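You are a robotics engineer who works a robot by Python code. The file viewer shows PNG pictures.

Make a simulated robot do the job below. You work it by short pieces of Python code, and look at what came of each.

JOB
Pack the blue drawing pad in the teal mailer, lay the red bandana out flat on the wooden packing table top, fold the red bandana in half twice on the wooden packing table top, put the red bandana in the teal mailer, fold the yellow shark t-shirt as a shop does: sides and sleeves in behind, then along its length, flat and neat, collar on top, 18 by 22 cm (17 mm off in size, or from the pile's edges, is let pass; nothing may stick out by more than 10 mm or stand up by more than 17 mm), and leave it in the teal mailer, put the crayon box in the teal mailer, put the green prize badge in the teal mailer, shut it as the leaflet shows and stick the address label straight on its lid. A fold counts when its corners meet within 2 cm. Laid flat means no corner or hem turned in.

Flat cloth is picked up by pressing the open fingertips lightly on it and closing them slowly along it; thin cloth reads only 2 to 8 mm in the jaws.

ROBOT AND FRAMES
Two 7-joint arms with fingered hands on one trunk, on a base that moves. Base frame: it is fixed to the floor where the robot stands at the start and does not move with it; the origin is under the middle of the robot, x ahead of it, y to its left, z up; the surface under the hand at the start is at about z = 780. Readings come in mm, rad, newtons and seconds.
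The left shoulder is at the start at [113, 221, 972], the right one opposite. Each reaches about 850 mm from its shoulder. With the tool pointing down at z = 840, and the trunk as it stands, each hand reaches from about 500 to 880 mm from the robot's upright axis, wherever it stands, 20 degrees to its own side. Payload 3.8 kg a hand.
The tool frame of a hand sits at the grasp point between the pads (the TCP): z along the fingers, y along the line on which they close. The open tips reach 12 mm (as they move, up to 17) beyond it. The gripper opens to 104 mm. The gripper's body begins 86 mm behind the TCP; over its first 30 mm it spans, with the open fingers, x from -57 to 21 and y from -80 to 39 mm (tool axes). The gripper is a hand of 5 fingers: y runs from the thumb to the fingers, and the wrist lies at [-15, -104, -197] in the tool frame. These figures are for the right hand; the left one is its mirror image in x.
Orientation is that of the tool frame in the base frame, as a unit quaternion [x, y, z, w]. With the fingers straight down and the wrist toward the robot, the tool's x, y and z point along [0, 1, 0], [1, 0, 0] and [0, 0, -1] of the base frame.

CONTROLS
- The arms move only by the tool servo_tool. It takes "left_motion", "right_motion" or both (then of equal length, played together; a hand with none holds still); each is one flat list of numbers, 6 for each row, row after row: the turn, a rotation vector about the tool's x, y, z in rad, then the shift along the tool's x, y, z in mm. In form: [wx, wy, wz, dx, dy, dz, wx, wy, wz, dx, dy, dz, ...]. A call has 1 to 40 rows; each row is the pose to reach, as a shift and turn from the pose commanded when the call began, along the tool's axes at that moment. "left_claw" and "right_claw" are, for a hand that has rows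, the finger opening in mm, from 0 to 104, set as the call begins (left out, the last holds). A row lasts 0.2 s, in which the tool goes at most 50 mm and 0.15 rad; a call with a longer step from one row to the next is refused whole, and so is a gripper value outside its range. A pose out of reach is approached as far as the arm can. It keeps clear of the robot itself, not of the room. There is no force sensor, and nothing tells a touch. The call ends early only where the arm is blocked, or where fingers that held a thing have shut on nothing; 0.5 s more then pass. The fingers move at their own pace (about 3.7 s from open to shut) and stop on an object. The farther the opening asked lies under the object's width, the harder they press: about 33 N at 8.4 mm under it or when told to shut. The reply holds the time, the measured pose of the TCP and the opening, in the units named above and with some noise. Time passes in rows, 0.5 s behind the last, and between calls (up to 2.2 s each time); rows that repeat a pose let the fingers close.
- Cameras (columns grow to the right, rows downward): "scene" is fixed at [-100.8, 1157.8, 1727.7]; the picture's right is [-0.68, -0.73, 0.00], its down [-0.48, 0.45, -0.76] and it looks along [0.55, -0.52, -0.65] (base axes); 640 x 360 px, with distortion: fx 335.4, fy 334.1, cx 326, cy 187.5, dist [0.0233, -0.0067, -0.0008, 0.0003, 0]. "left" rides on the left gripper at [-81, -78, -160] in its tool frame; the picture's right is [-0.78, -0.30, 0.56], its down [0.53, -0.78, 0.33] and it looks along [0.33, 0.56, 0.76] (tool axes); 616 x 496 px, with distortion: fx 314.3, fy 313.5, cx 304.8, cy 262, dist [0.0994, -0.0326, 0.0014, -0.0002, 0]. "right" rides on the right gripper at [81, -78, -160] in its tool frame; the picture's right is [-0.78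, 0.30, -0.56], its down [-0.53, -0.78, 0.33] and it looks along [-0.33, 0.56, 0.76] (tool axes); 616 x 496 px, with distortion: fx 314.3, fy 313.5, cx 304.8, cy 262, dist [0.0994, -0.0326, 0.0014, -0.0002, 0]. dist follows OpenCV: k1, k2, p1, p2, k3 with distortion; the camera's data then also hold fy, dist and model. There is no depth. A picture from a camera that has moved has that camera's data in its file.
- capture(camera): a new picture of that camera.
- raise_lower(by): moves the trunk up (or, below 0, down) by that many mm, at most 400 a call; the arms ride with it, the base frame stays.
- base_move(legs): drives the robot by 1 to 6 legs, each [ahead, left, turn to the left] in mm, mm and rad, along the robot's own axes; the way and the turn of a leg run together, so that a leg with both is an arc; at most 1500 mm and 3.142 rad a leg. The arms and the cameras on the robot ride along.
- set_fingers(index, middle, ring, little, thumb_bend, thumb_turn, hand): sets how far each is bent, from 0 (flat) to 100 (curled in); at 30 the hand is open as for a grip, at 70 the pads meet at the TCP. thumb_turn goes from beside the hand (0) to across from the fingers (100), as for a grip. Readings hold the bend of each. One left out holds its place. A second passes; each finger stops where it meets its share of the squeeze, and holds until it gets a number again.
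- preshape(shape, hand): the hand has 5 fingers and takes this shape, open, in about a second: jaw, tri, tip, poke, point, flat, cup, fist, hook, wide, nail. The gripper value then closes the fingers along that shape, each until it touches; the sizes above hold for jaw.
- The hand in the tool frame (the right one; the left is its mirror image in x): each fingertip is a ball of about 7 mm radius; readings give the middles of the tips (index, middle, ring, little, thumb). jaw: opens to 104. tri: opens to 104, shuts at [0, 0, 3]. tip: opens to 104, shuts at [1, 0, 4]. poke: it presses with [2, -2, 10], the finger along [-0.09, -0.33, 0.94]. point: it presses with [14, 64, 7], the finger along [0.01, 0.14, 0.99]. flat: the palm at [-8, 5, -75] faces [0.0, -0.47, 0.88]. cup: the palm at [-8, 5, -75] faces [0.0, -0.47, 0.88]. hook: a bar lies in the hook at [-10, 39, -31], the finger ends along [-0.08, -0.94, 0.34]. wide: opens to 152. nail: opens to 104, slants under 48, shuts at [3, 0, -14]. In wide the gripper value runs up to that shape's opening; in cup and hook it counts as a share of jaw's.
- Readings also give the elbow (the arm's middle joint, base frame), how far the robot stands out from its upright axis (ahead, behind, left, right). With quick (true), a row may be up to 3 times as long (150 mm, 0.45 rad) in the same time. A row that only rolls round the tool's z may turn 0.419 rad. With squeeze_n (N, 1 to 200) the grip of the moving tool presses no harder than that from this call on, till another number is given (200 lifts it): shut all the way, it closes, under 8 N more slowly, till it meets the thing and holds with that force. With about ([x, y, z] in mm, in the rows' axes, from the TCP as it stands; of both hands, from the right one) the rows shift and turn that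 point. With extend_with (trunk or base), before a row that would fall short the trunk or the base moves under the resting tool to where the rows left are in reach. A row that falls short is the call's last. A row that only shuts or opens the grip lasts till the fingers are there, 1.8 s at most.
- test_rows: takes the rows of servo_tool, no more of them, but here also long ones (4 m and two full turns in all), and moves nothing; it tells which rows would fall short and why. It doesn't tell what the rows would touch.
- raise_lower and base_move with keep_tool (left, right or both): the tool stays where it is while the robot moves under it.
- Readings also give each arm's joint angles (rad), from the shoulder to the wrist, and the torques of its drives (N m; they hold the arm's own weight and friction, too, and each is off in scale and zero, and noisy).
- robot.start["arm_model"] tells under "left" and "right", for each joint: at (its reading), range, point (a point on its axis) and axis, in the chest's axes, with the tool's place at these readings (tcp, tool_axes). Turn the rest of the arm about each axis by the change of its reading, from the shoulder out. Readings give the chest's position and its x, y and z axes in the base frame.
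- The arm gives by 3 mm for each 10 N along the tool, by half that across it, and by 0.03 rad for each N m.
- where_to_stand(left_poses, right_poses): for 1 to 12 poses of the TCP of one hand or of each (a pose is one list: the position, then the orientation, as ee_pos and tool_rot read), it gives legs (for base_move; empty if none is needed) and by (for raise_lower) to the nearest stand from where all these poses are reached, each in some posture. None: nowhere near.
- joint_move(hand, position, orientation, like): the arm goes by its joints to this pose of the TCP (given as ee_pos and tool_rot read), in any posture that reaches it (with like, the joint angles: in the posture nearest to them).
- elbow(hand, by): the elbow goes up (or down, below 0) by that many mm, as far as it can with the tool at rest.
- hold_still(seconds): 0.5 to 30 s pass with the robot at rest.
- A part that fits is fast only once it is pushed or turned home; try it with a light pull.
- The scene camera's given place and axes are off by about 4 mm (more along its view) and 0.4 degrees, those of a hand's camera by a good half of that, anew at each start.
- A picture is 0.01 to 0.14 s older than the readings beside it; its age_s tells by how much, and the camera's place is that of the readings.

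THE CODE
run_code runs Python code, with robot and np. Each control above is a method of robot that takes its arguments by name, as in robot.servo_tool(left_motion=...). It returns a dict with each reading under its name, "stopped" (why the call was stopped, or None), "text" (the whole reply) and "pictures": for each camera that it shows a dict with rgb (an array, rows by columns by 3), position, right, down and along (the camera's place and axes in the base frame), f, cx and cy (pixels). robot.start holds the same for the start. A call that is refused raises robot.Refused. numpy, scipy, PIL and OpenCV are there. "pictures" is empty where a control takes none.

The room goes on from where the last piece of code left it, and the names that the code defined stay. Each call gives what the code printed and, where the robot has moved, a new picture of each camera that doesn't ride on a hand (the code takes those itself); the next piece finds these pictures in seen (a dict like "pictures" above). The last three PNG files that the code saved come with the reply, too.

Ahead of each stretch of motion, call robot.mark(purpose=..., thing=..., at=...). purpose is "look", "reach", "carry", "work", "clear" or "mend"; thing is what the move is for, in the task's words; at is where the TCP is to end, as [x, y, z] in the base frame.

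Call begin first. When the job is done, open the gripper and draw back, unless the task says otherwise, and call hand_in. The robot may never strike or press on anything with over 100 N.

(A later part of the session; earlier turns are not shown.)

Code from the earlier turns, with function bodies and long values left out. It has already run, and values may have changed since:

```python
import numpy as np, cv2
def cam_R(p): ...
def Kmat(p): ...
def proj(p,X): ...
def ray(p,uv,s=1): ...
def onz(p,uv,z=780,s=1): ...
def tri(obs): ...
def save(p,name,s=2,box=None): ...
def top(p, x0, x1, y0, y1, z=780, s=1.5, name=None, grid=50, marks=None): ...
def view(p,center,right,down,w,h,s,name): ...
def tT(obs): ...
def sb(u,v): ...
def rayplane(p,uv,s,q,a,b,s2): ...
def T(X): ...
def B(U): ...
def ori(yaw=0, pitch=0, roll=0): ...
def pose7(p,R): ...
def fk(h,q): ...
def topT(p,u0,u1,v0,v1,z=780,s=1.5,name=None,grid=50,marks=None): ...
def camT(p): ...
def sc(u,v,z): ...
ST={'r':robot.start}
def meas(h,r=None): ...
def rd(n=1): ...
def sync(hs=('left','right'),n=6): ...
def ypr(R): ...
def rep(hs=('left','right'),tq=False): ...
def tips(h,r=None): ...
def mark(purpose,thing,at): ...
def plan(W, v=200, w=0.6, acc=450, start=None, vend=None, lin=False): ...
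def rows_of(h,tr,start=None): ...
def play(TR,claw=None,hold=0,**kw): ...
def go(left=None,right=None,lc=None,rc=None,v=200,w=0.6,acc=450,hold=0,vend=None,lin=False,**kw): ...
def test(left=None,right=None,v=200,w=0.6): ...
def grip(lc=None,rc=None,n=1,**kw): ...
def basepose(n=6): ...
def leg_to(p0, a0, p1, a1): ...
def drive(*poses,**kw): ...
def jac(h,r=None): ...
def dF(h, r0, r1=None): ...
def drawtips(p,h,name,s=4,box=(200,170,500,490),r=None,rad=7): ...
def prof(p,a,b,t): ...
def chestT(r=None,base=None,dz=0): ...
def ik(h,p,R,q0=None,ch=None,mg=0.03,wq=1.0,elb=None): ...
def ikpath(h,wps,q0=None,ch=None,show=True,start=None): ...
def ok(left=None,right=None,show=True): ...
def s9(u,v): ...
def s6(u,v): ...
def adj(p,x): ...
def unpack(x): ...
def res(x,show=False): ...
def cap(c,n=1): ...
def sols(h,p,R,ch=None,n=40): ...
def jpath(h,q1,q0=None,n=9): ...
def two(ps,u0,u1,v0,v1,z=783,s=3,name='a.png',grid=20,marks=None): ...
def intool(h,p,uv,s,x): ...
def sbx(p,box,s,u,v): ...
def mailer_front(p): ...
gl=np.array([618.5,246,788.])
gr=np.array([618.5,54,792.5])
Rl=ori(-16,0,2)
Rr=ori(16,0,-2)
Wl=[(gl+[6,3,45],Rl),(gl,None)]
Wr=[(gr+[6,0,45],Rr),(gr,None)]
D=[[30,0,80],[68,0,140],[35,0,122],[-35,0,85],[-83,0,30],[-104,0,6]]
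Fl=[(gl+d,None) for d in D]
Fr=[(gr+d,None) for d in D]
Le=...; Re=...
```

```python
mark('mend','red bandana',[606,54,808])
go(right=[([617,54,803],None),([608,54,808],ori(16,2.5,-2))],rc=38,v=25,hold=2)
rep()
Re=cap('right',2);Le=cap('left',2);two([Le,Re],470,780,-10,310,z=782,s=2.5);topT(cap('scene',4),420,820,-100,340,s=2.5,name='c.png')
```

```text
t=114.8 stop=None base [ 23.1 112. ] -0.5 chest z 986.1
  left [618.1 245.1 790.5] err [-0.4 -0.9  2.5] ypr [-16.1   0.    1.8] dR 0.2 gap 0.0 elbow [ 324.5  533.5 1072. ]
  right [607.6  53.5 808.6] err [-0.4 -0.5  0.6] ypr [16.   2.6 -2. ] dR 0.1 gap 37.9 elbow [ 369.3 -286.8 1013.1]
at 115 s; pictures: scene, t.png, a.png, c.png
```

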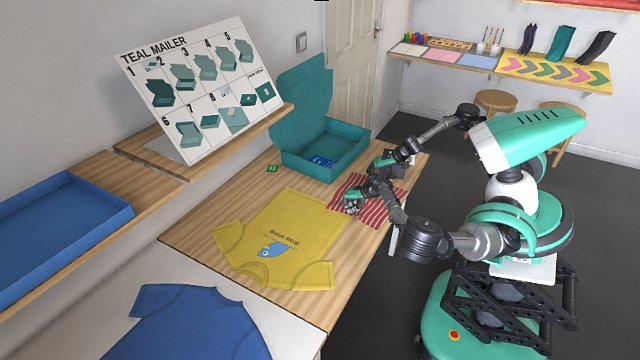

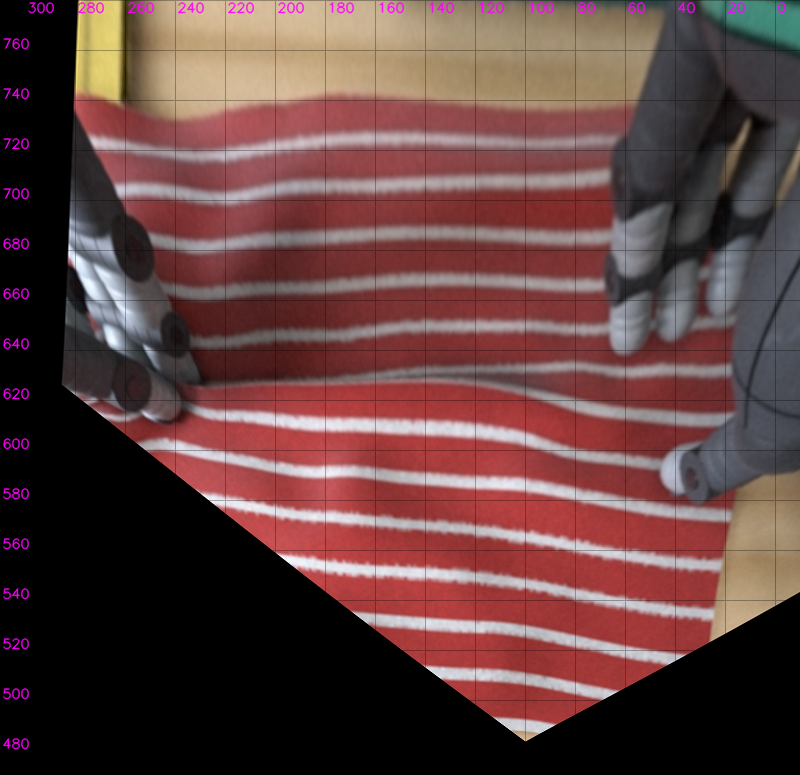

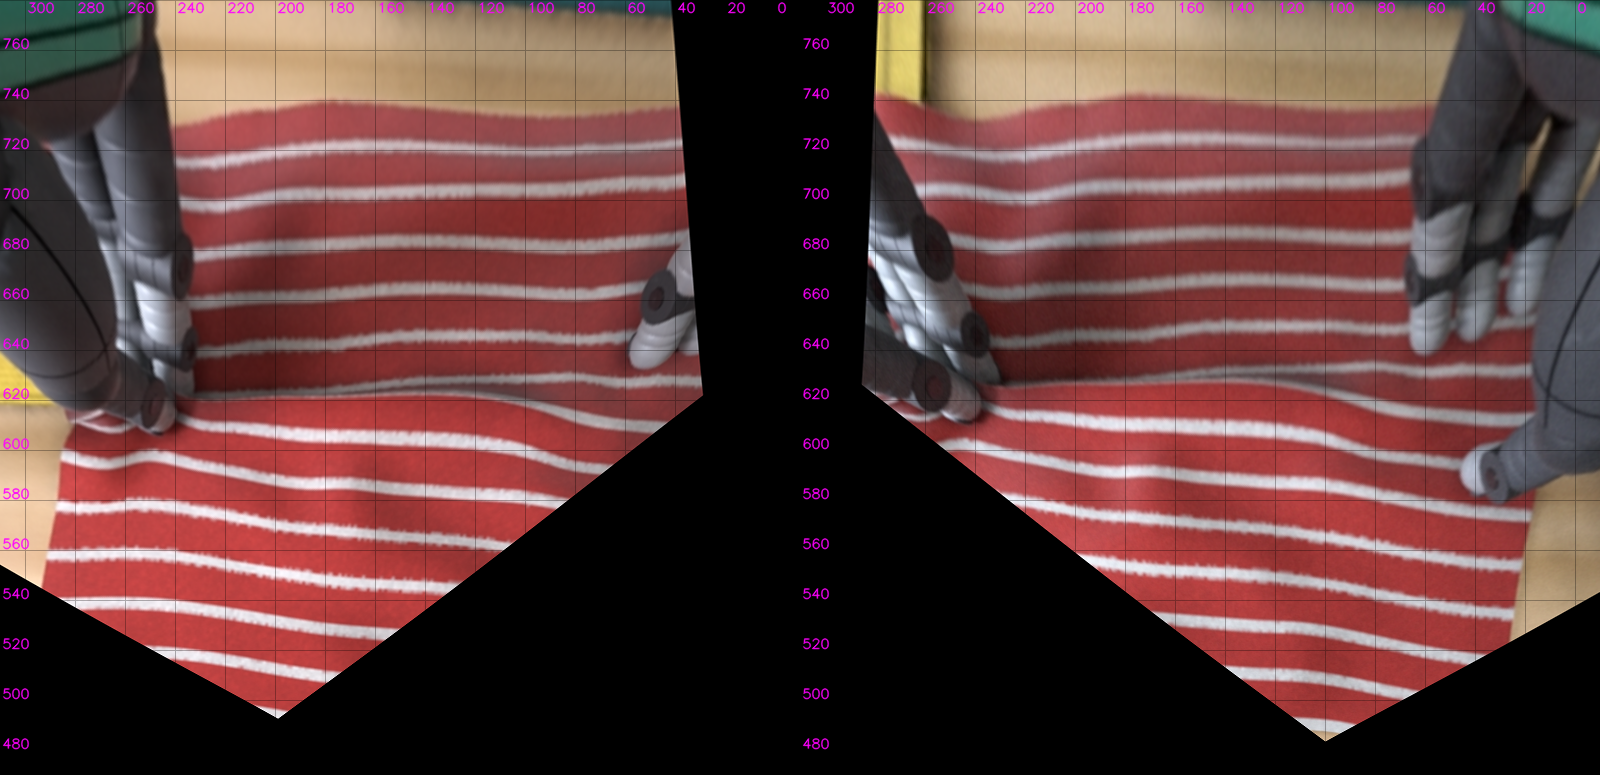

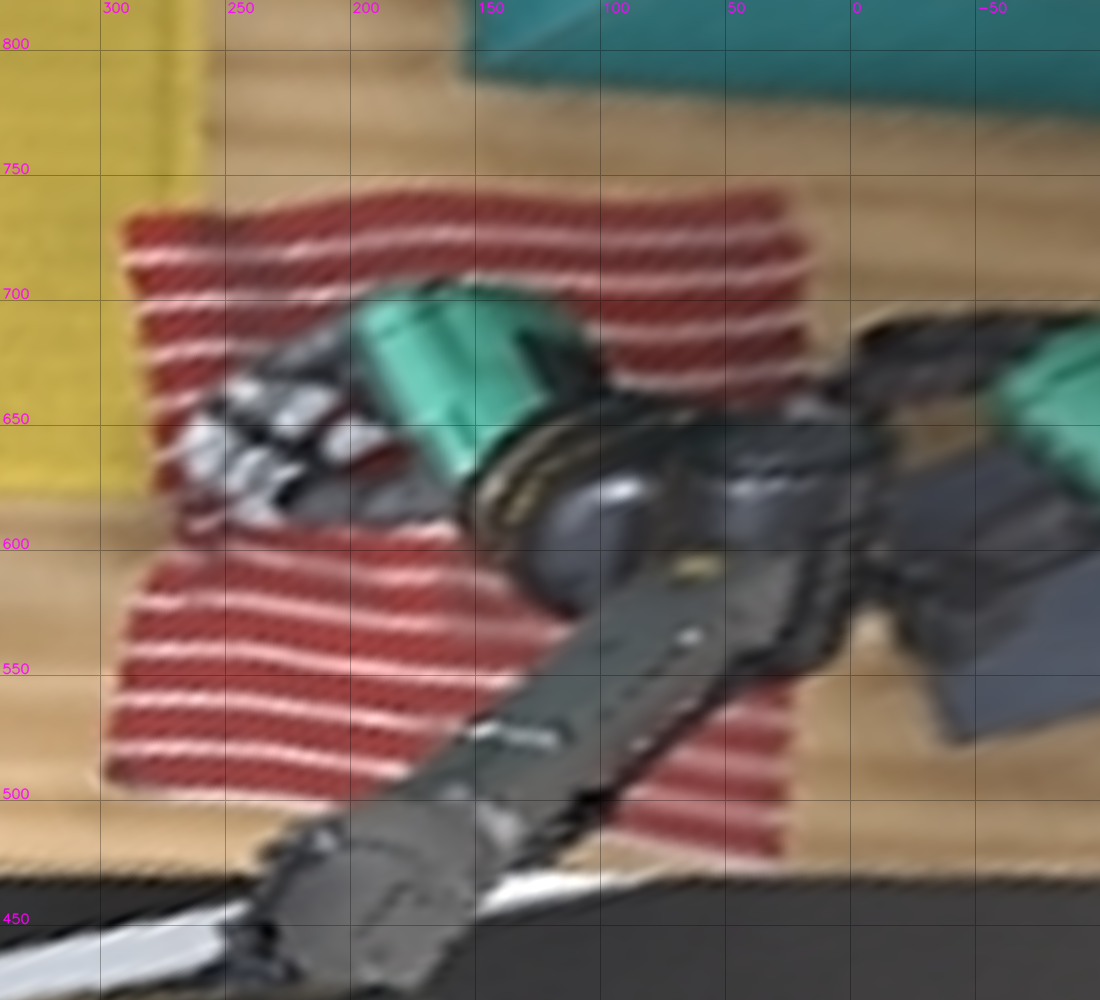

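```python
gr=np.array([612,55,790.]);mark('mend','red bandana',gr)
go(right=[(gr,None)],v=35);rep(['right']);print(tips('right'))
grip(rc=0,n=1);rep(['right'])
save(cap('left',1),'b.png',4,(400,0,616,200));save(cap('right',1),'c.png',4,(150,200,420,440))
```

```text
t=115.8 stop=None base [ 23.  111.9] -0.5 chest z 986.4
  right [611.9  55.2 794.5] err [-0.1  0.2  4.5] ypr [16.1  2.6 -1.9] dR 0.1 gap 38.6 elbow [ 372.3 -284.8 1006.1]
[[635.7  68.2 791.7]
 [639.7  51.9 792.2]
 [644.5  34.8 796.3]
 [650.8  22.9 809.7]
 [585.4  48.  790.5]]
t=118.3 stop=None base [ 23.1 111.9] -0.5 chest z 986.2
  right [612.3  54.9 794. ] err [ 0.3 -0.1  4. ] ypr [16.   2.8 -2.1] dR 0.4 gap 0.0 elbow [ 372.3 -284.8 1006.1]
at 118 s; pictures: scene, b.png, c.png
```

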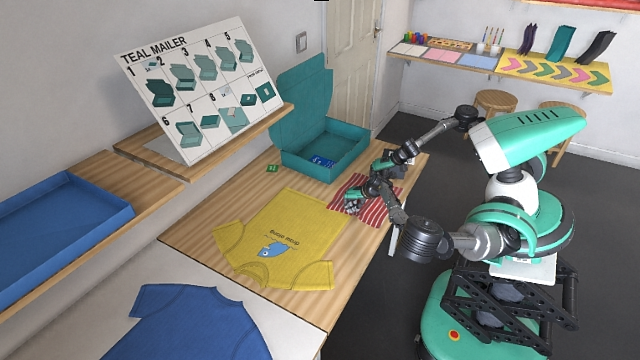

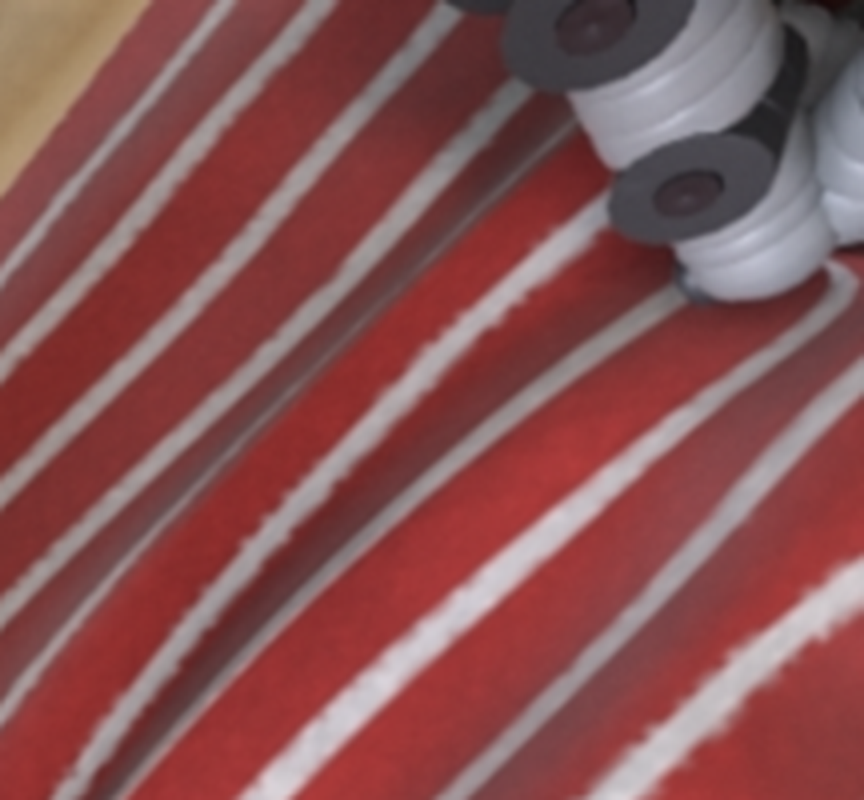

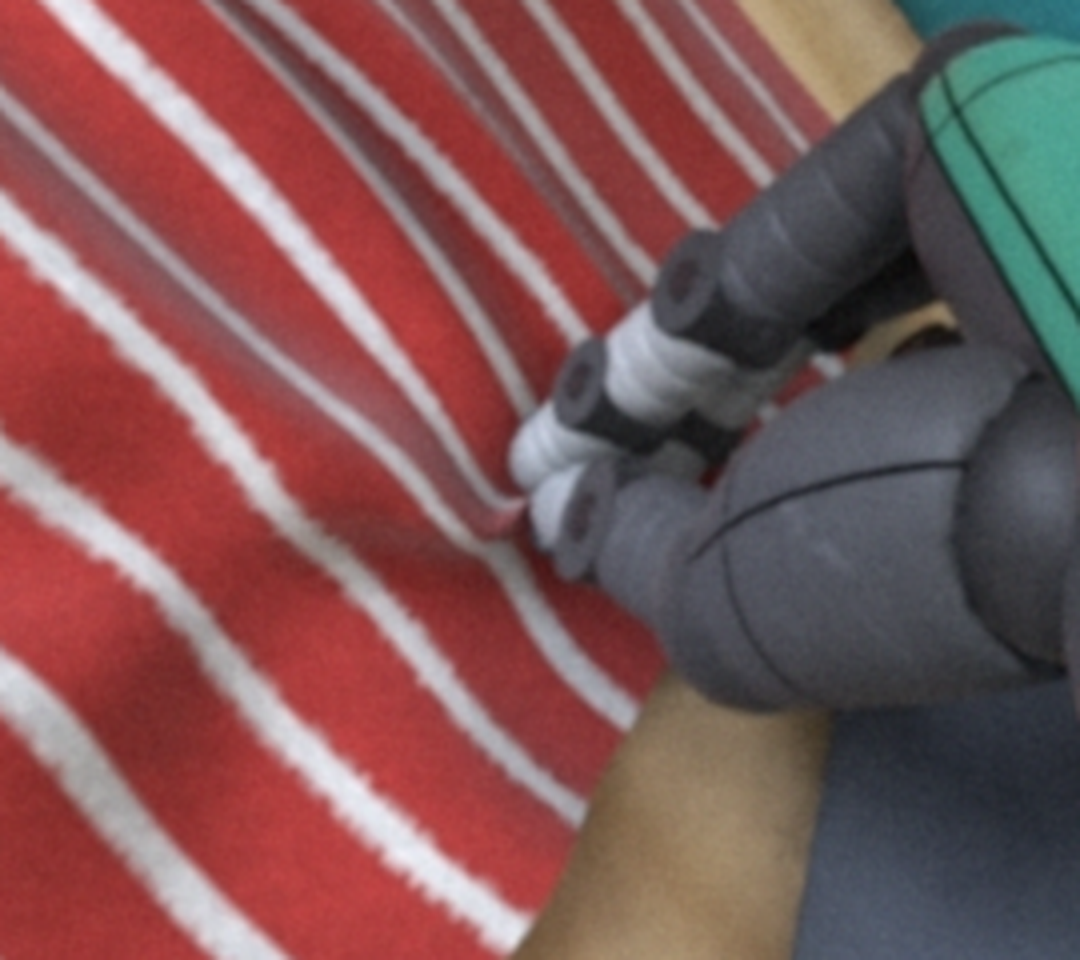

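```python
mark('mend','red bandana',[616,55,806])
go(right=[([612,55,800],None),([616,55,806],ori(16,1.4,-2))],rc=32,v=20,hold=1)
rep(['right']);print(ST['r']['right_fingertips'])
Re=cap('right',2);Le=cap('left',2);two([Le,Re],470,780,-10,310,z=782,s=2.5)
```

```text
t=119.7 stop=None base [ 23.1 112. ] -0.5 chest z 986.2
  right [615.4  54.6 806.5] err [-0.6 -0.4  0.5] ypr [16.1  1.5 -2.2] dR 0.2 gap 32.9 elbow [ 373.1 -281.6 1011.9]
[[6.1, 22.7, 4.0], [-10.6, 23.2, 4.2], [-26.4, 24.0, -0.3], [-42.6, 25.3, -11.7], [0.1, -24.4, 3.1]]
at 120 s; pictures: scene, t.png, a.png
```

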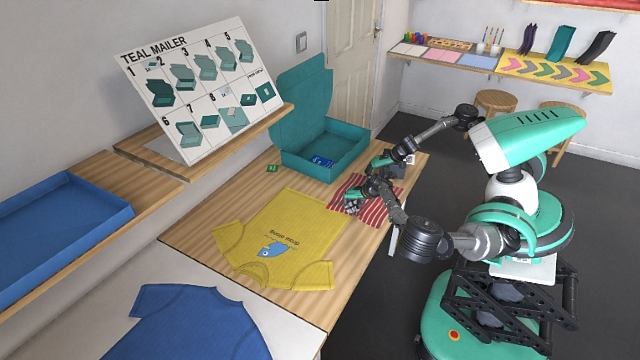

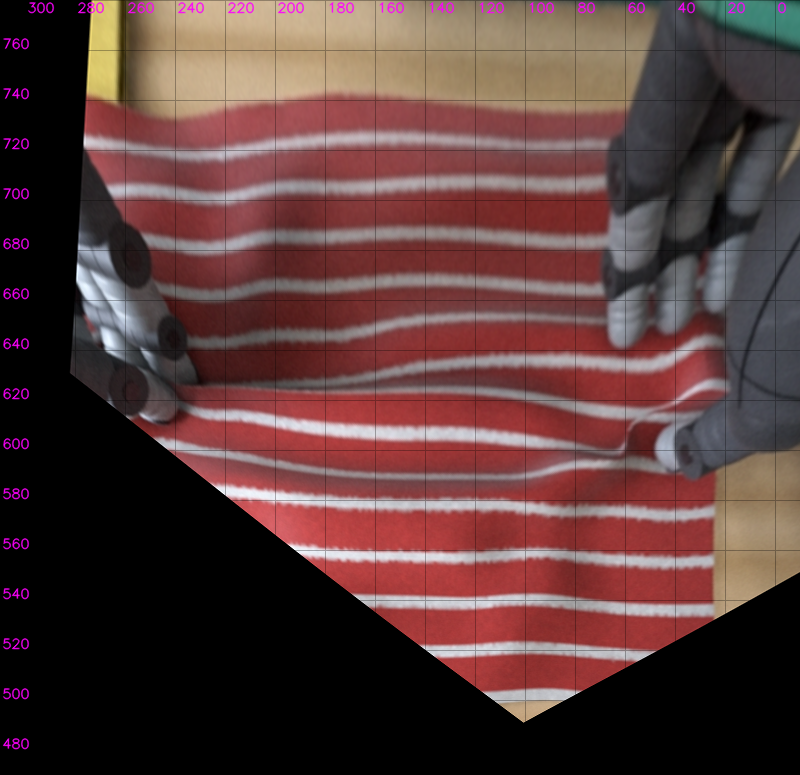

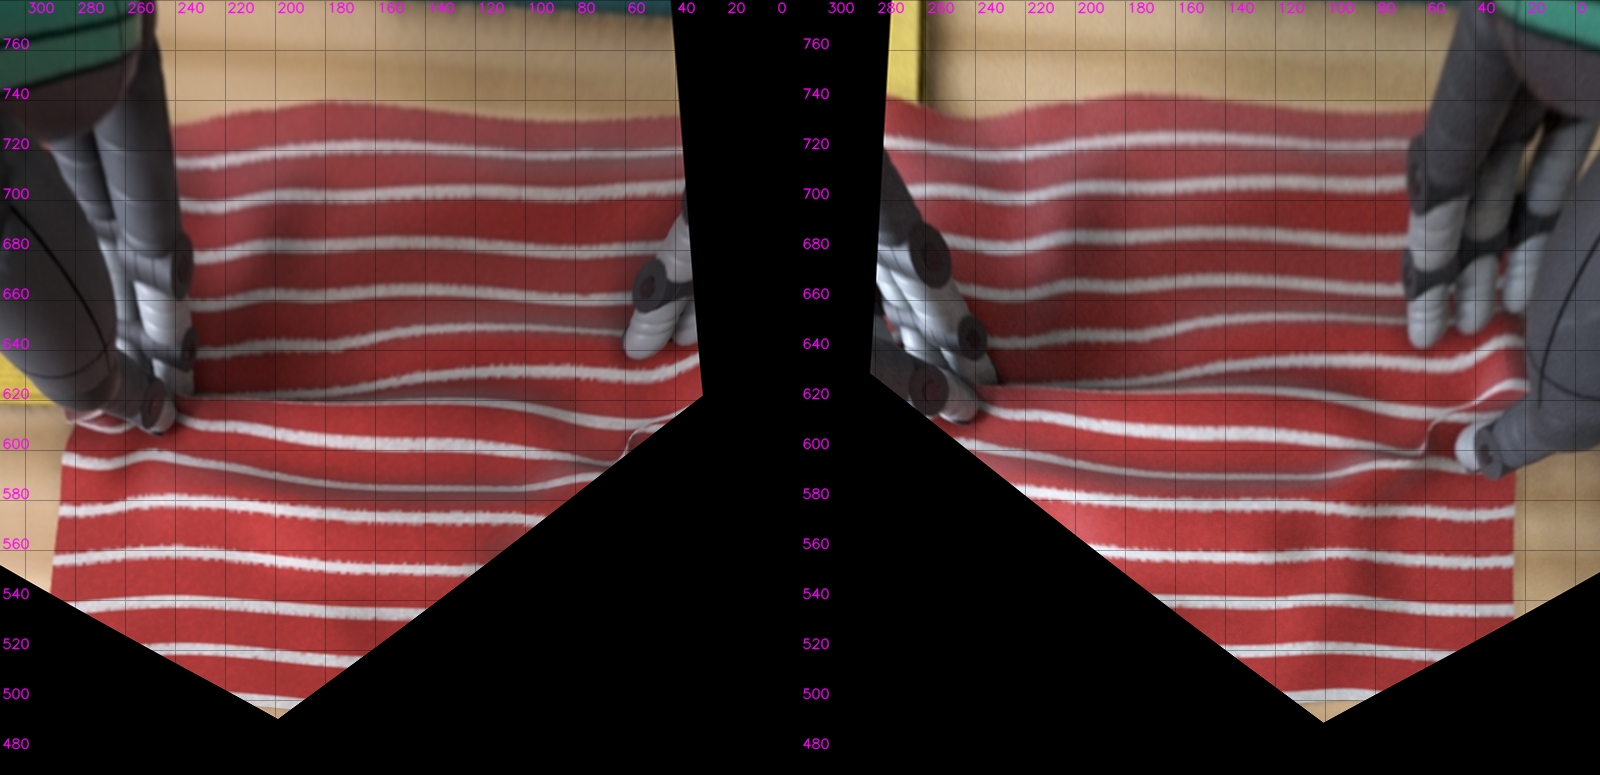

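```python
gr=np.array([619.5,55,788.]);mark('mend','red bandana',gr)
go(right=[(gr,ori(16,1.1,-2))],v=35);rep(['right']);print(tips('right'))
grip(rc=0,n=1);rep(['right'])
save(cap('left',1),'b.png',4,(380,0,616,220));save(cap('right',1),'c.png',4,(150,200,420,440))
```

```text
t=120.8 stop=None base [ 23.1 111.9] -0.5 chest z 986.5
  right [618.4  55.8 793.7] err [-1.1  0.8  5.7] ypr [16.1  1.  -1.8] dR 0.2 gap 33.5 elbow [ 376.2 -278.6 1006. ]
[[638.6  67.9 789.9]
 [643.7  52.  790.2]
 [648.7  37.2 795.2]
 [654.2  22.3 807.2]
 [595.9  48.  789.9]]
t=123.3 stop=None base [ 23.1 112. ] -0.5 chest z 986.3
  right [619.   56.  795.1] err [-0.5  1.   7.1] ypr [16.1  1.4 -1.9] dR 0.3 gap 0.0 elbow [ 375.7 -279.5 1006.1]
at 124 s; pictures: scene, b.png, c.png
```

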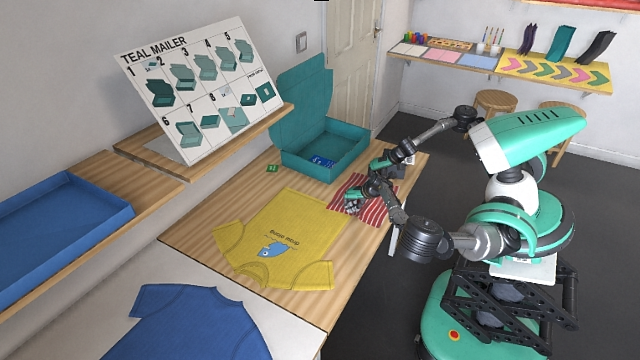

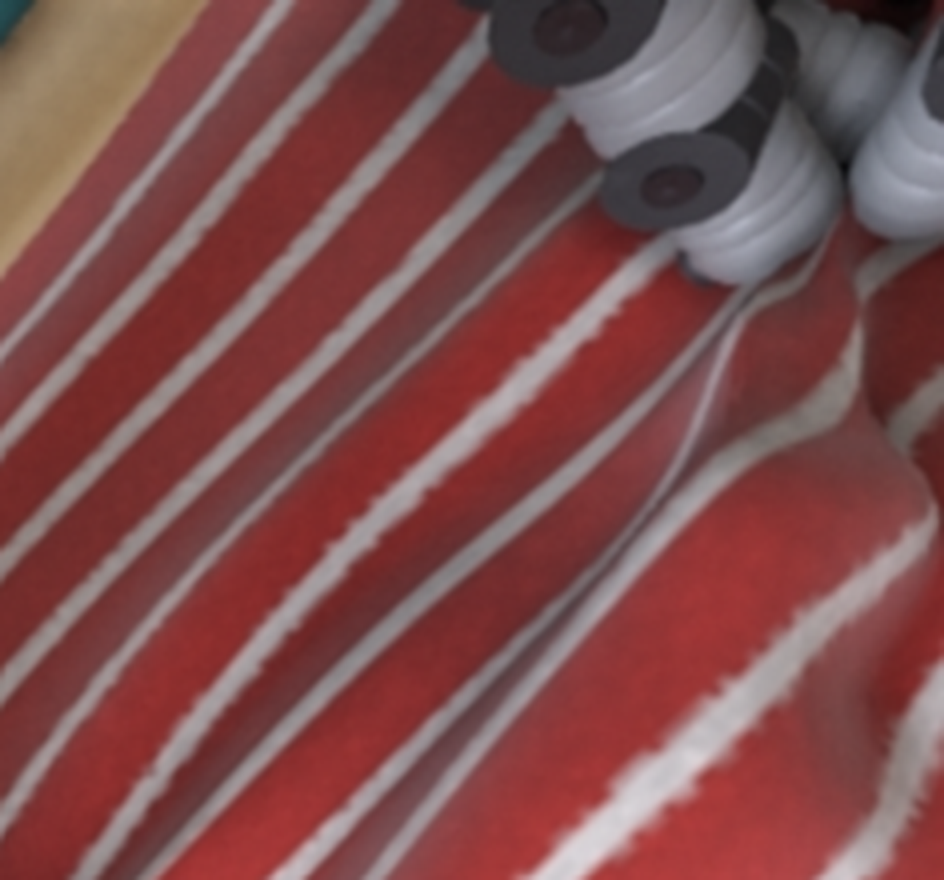

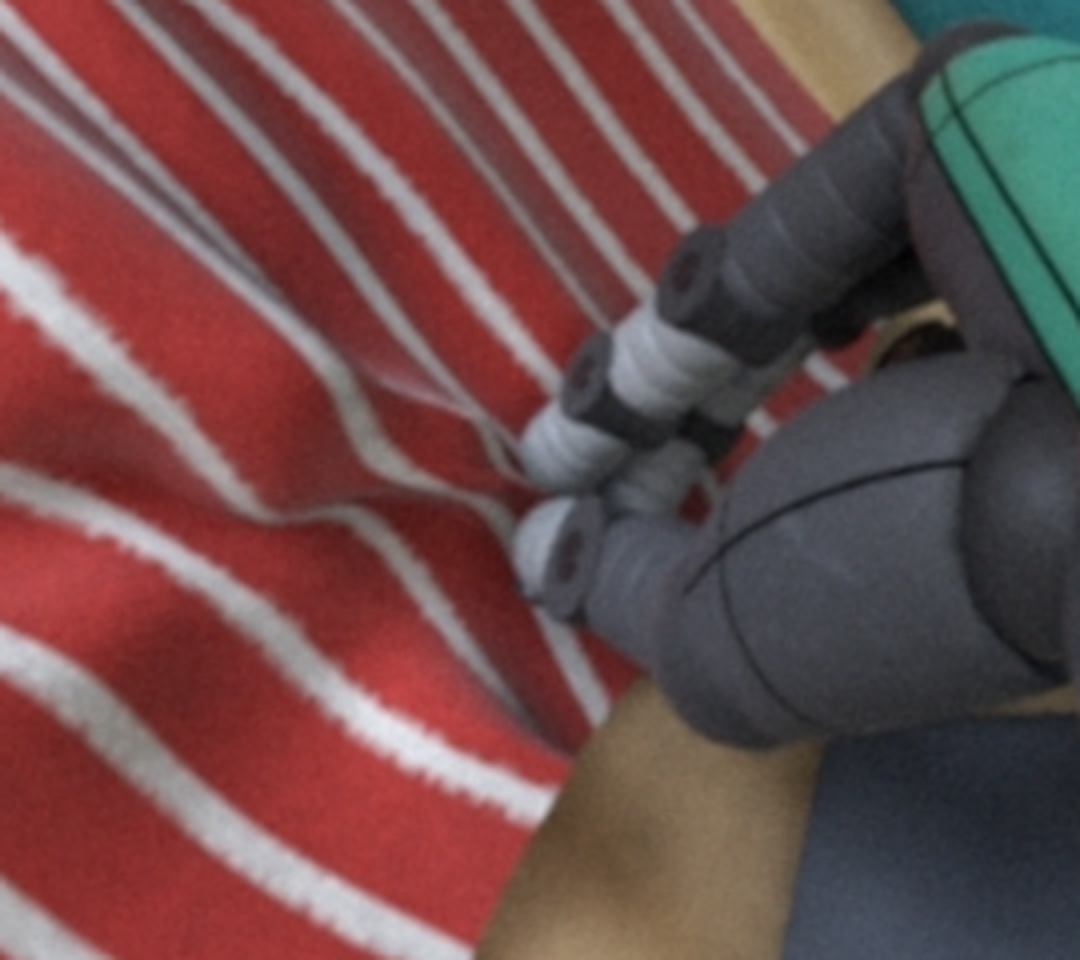

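```python
mark('mend','red bandana',[630,55,803])
grip(rc=44,n=1)
go(right=[([620,55,801],None),([630,55,804],ori(16,1.6,-2))],v=30)
rep(['right'])
Re=cap('right',2);Le=cap('left',2);two([Le,Re],470,780,-10,310,z=782,s=2.5)
```

```text
!! stopped in row 4 (right hand): the held thing left the tool; the commanded pose is now the measured one [] clock: 126.5
left_ee_pos: [514.4, 421.4, 790.9]
left_tool_rot: [0.696, 0.717, 0.01, -0.013]
left_finger_gap: 0.0
left_shape: wide
left_bend: [69.0, 71.0, 72.0, 72.0, 70.0, 100.0]
left_fingertips: [[-6.0, 3.0, 5.2], [9.8, 1.3, 4.9], [27.5, -0.4, 1.0], [43.3, 1.9, -12.2], [-1.4, -6.9, 3.4]]
left_joint angles: [-0.621, 2.297, 0.965, 1.998, 1.286, -0.876, 0.988]
left_joint torques: [12.55, 1.56, 6.5, -2.33, -0.63, 0.45, 0.05]
left_elbow: [146.9, 607.1, 1073.0]
right_ee_pos: [575.4, 241.8, 803.4]
rig
t=126.5 stop=stopped in row 4 (right hand): the held thing left the tool; the commanded pose is now the measured one base [ 23.1 112. ] -0.5 chest z 985.9
  right [621.7  55.4 803.4] err [0. 0. 0.] ypr [16.1  1.  -1.8] dR 0.0 gap 42.3 elbow [ 376.1 -278.5 1009. ]
at 126 s; pictures: scene, t.png, a.png
```

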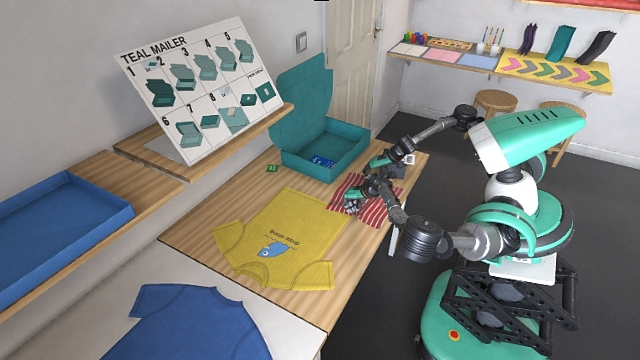

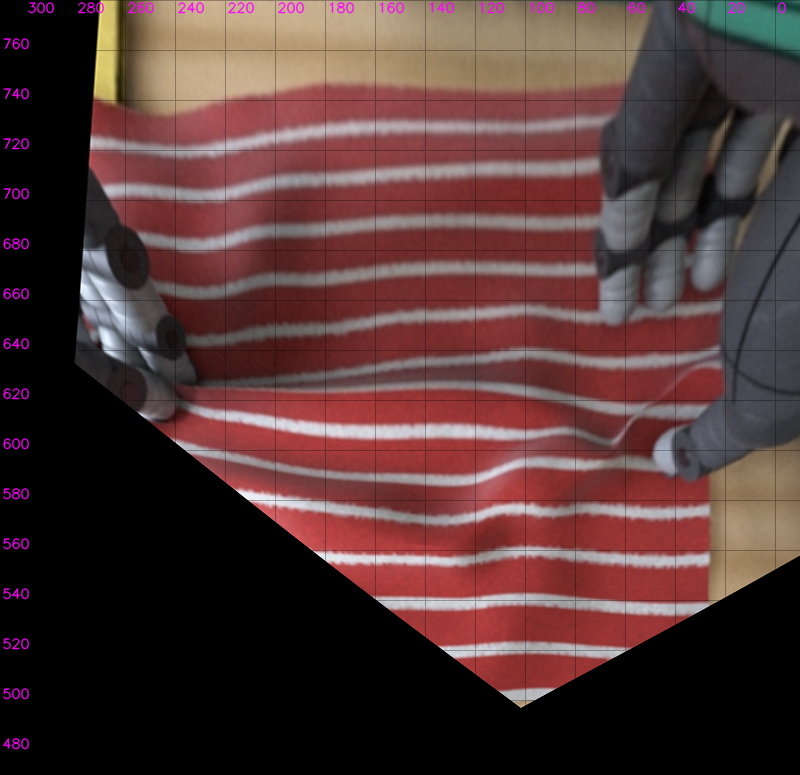

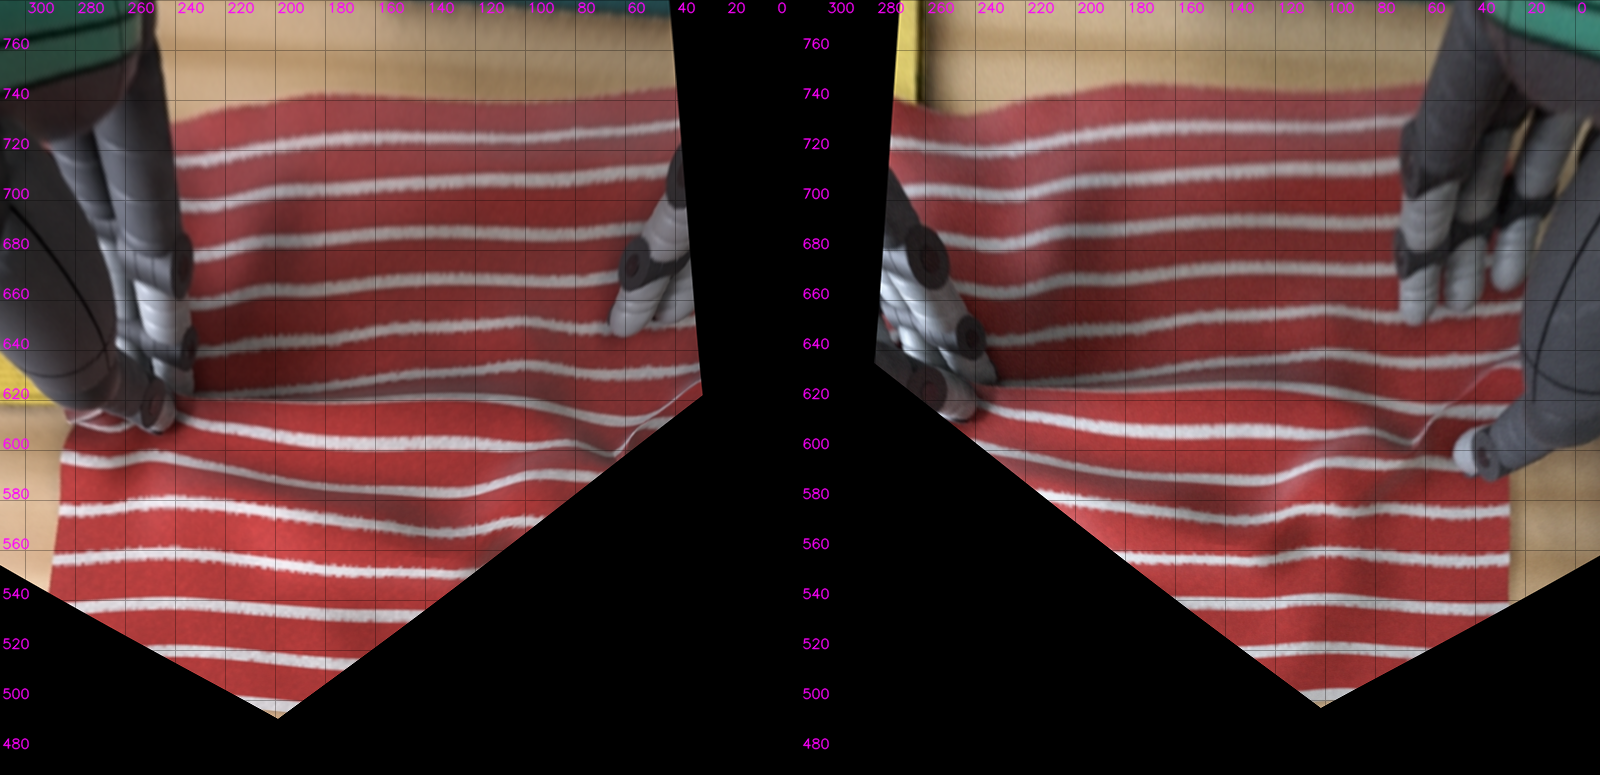

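```python
save(cap('left',4),'b.png',6,(440,20,616,200));save(cap('right',4),'c.png',6,(190,240,370,420))
```

```text
at 126 s; pictures: b.png, c.png
```

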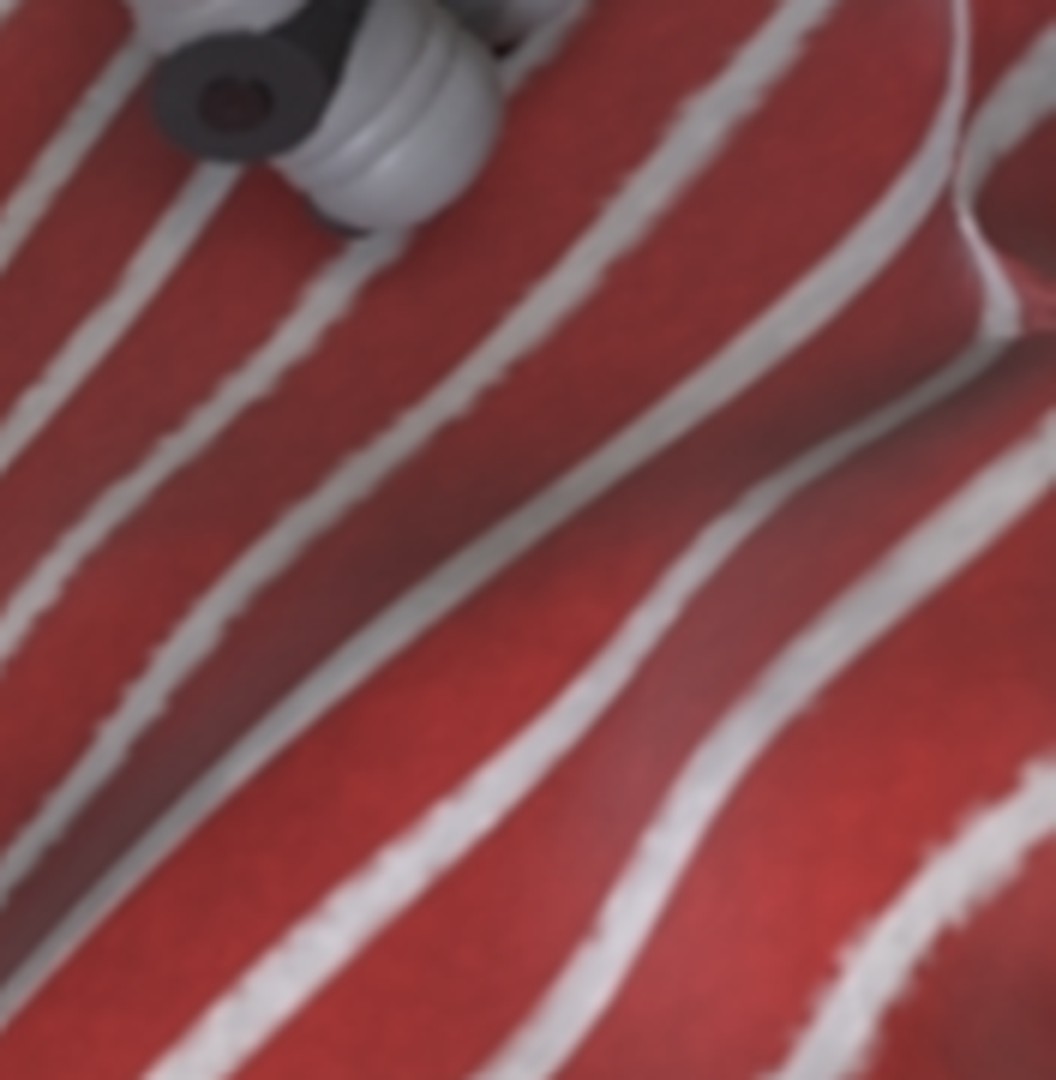

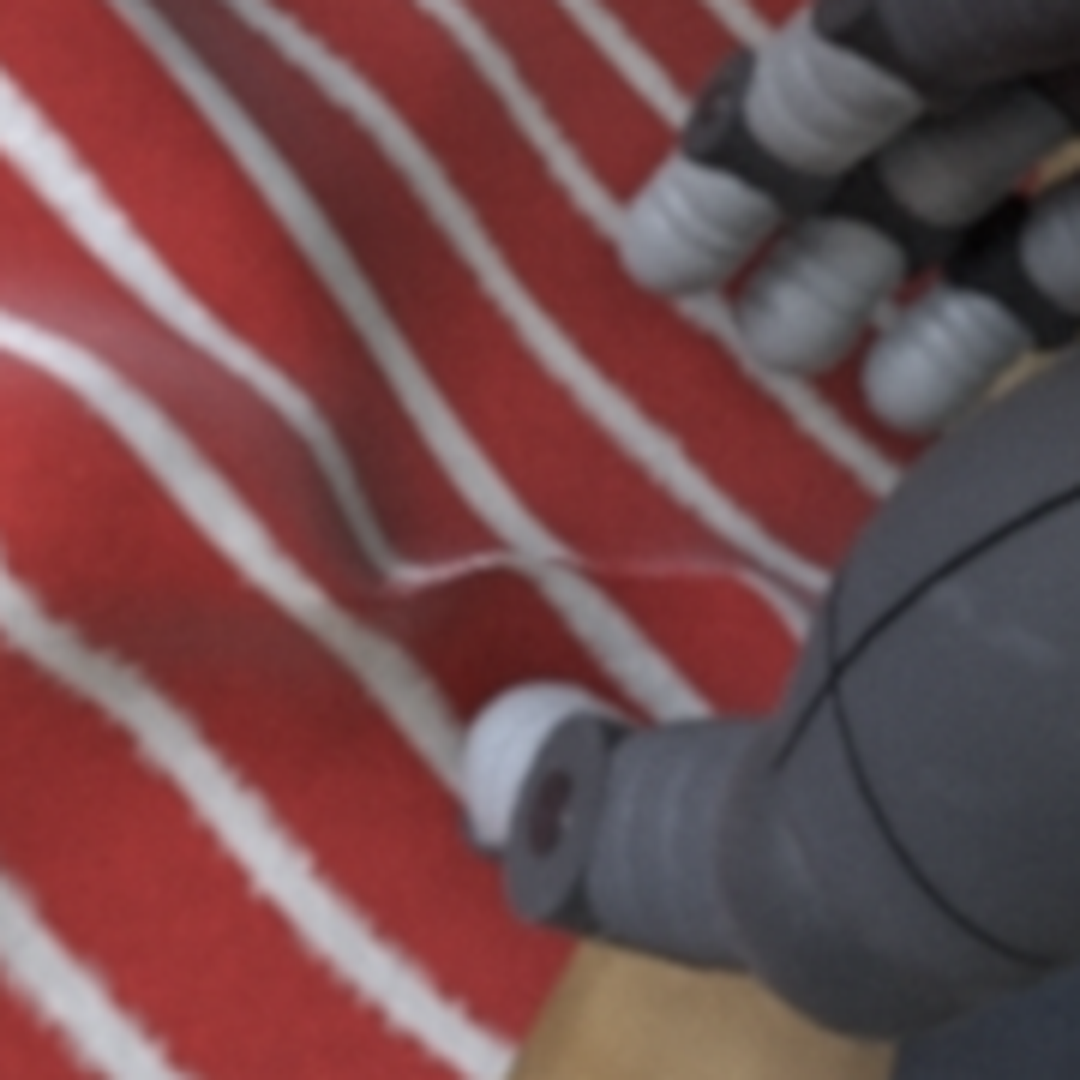

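```python
mark('mend','red bandana',[622,55,806])
go(right=[([618,53,799],ori(16,3,-2)),([617,53,792],None),([610,53,791.5],None),([594,53,792],None),([594,53,802],None),([621,55,806],ori(16,1.6,-2))],v=45,rc=36)
rep(['right'])
Re=cap('right',2);Le=cap('left',2);two([Le,Re],470,780,-10,310,z=782,s=2.5)
```

```text
t=128.7 stop=None base [ 23.1 112. ] -0.5 chest z 986.0
  right [621.6  55.3 805.6] err [ 0.6  0.3 -0.4] ypr [16.1  1.6 -2.3] dR 0.3 gap 36.5 elbow [ 374.9 -279.1 1007.8]
at 129 s; pictures: scene, t.png, a.png
```

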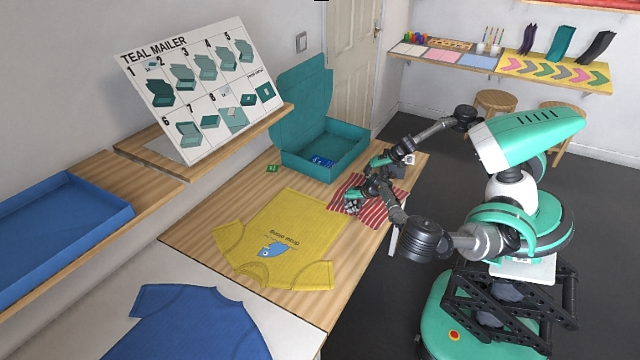

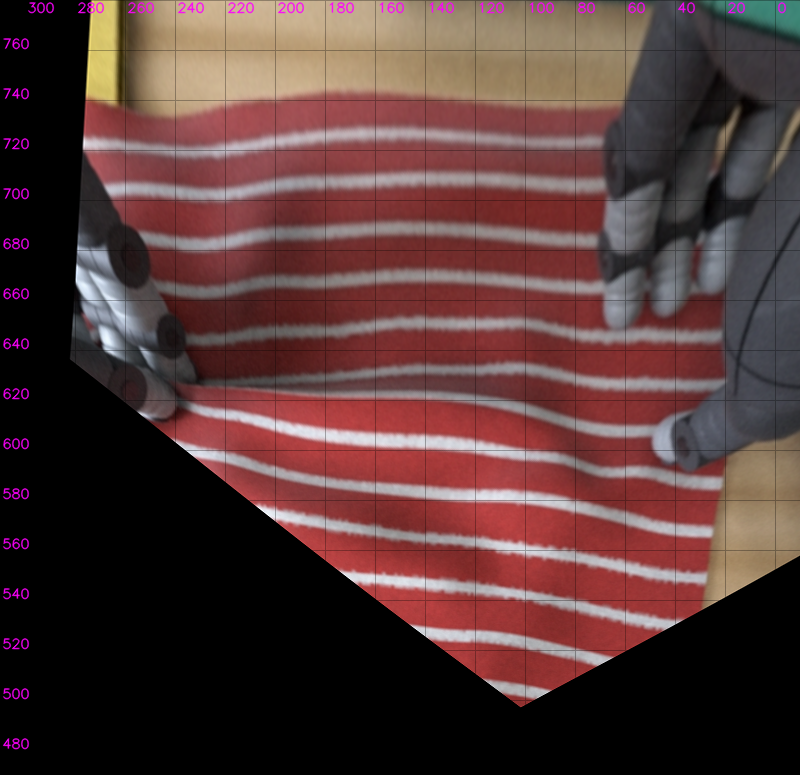

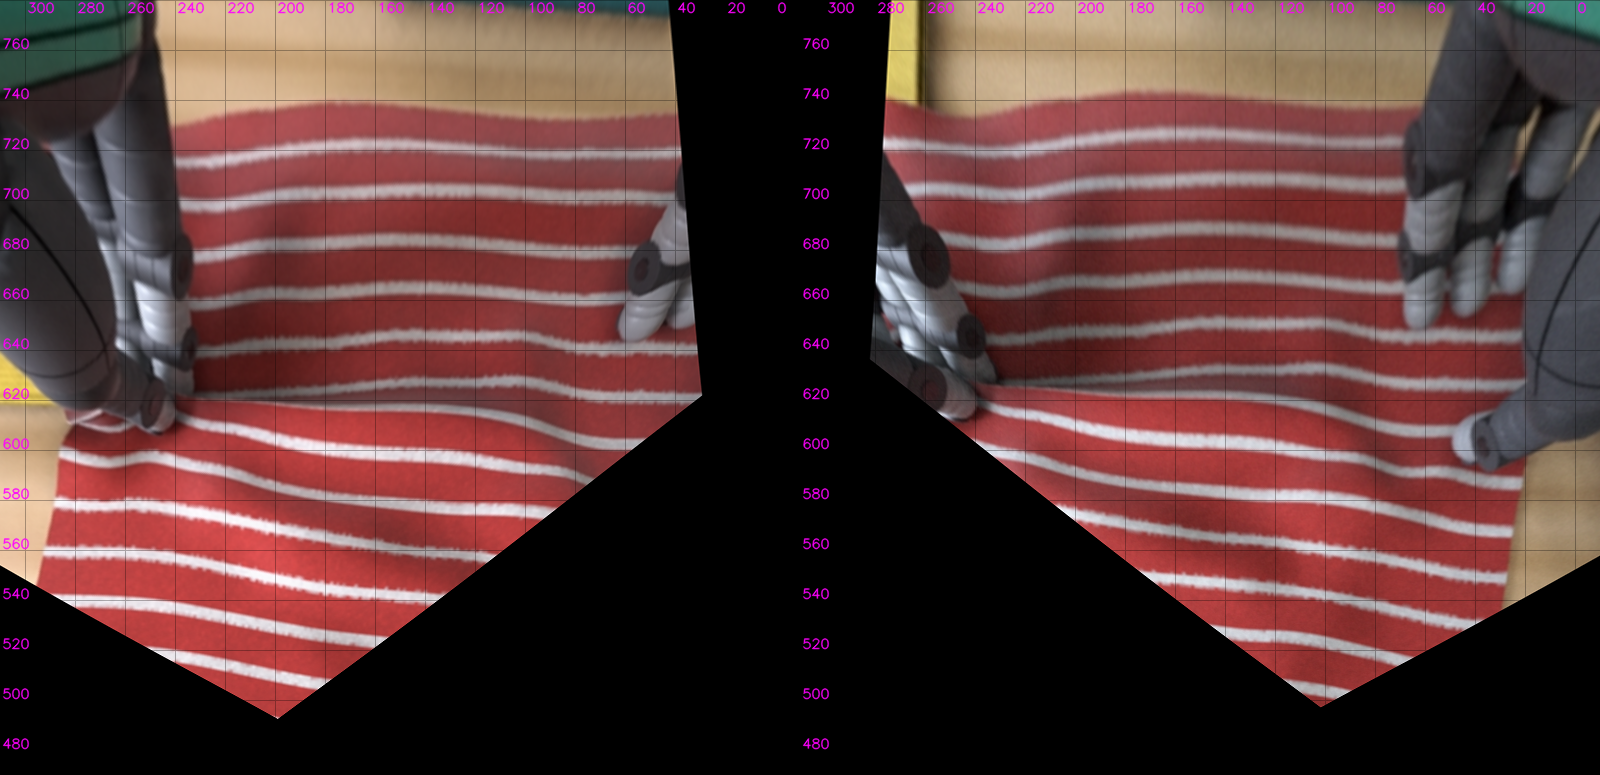

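```python
gr=np.array([621.5,55,790.]);mark('mend','red bandana',gr)
go(right=[(gr,ori(16,1.8,-2))],v=35)
grip(rc=0,n=1,squeeze_n=12);rep(['right'],True)
save(cap('left',1),'b.png',4,(380,0,616,220));save(cap('right',1),'c.png',4,(150,200,420,440))
```

```text
t=132.5 stop=None base [ 23.1 112. ] -0.5 chest z 986.3
  right [620.9  55.9 793.9] err [-0.6  0.9  3.9] ypr [15.9  1.8 -2.2] dR 0.2 gap 0.0 elbow [ 376.  -279.6 1003.1]
     q [2.09, 0.71, -1.68, 1.94, -2.08, 1.17, -2.08] tq [9.99, -0.09, 5.18, -0.52, -0.34, 0.35, 0.01] bend [70.0, 71.0, 72.0, 72.0, 70.0, 100.0]
at 132 s; pictures: scene, b.png, c.png
```

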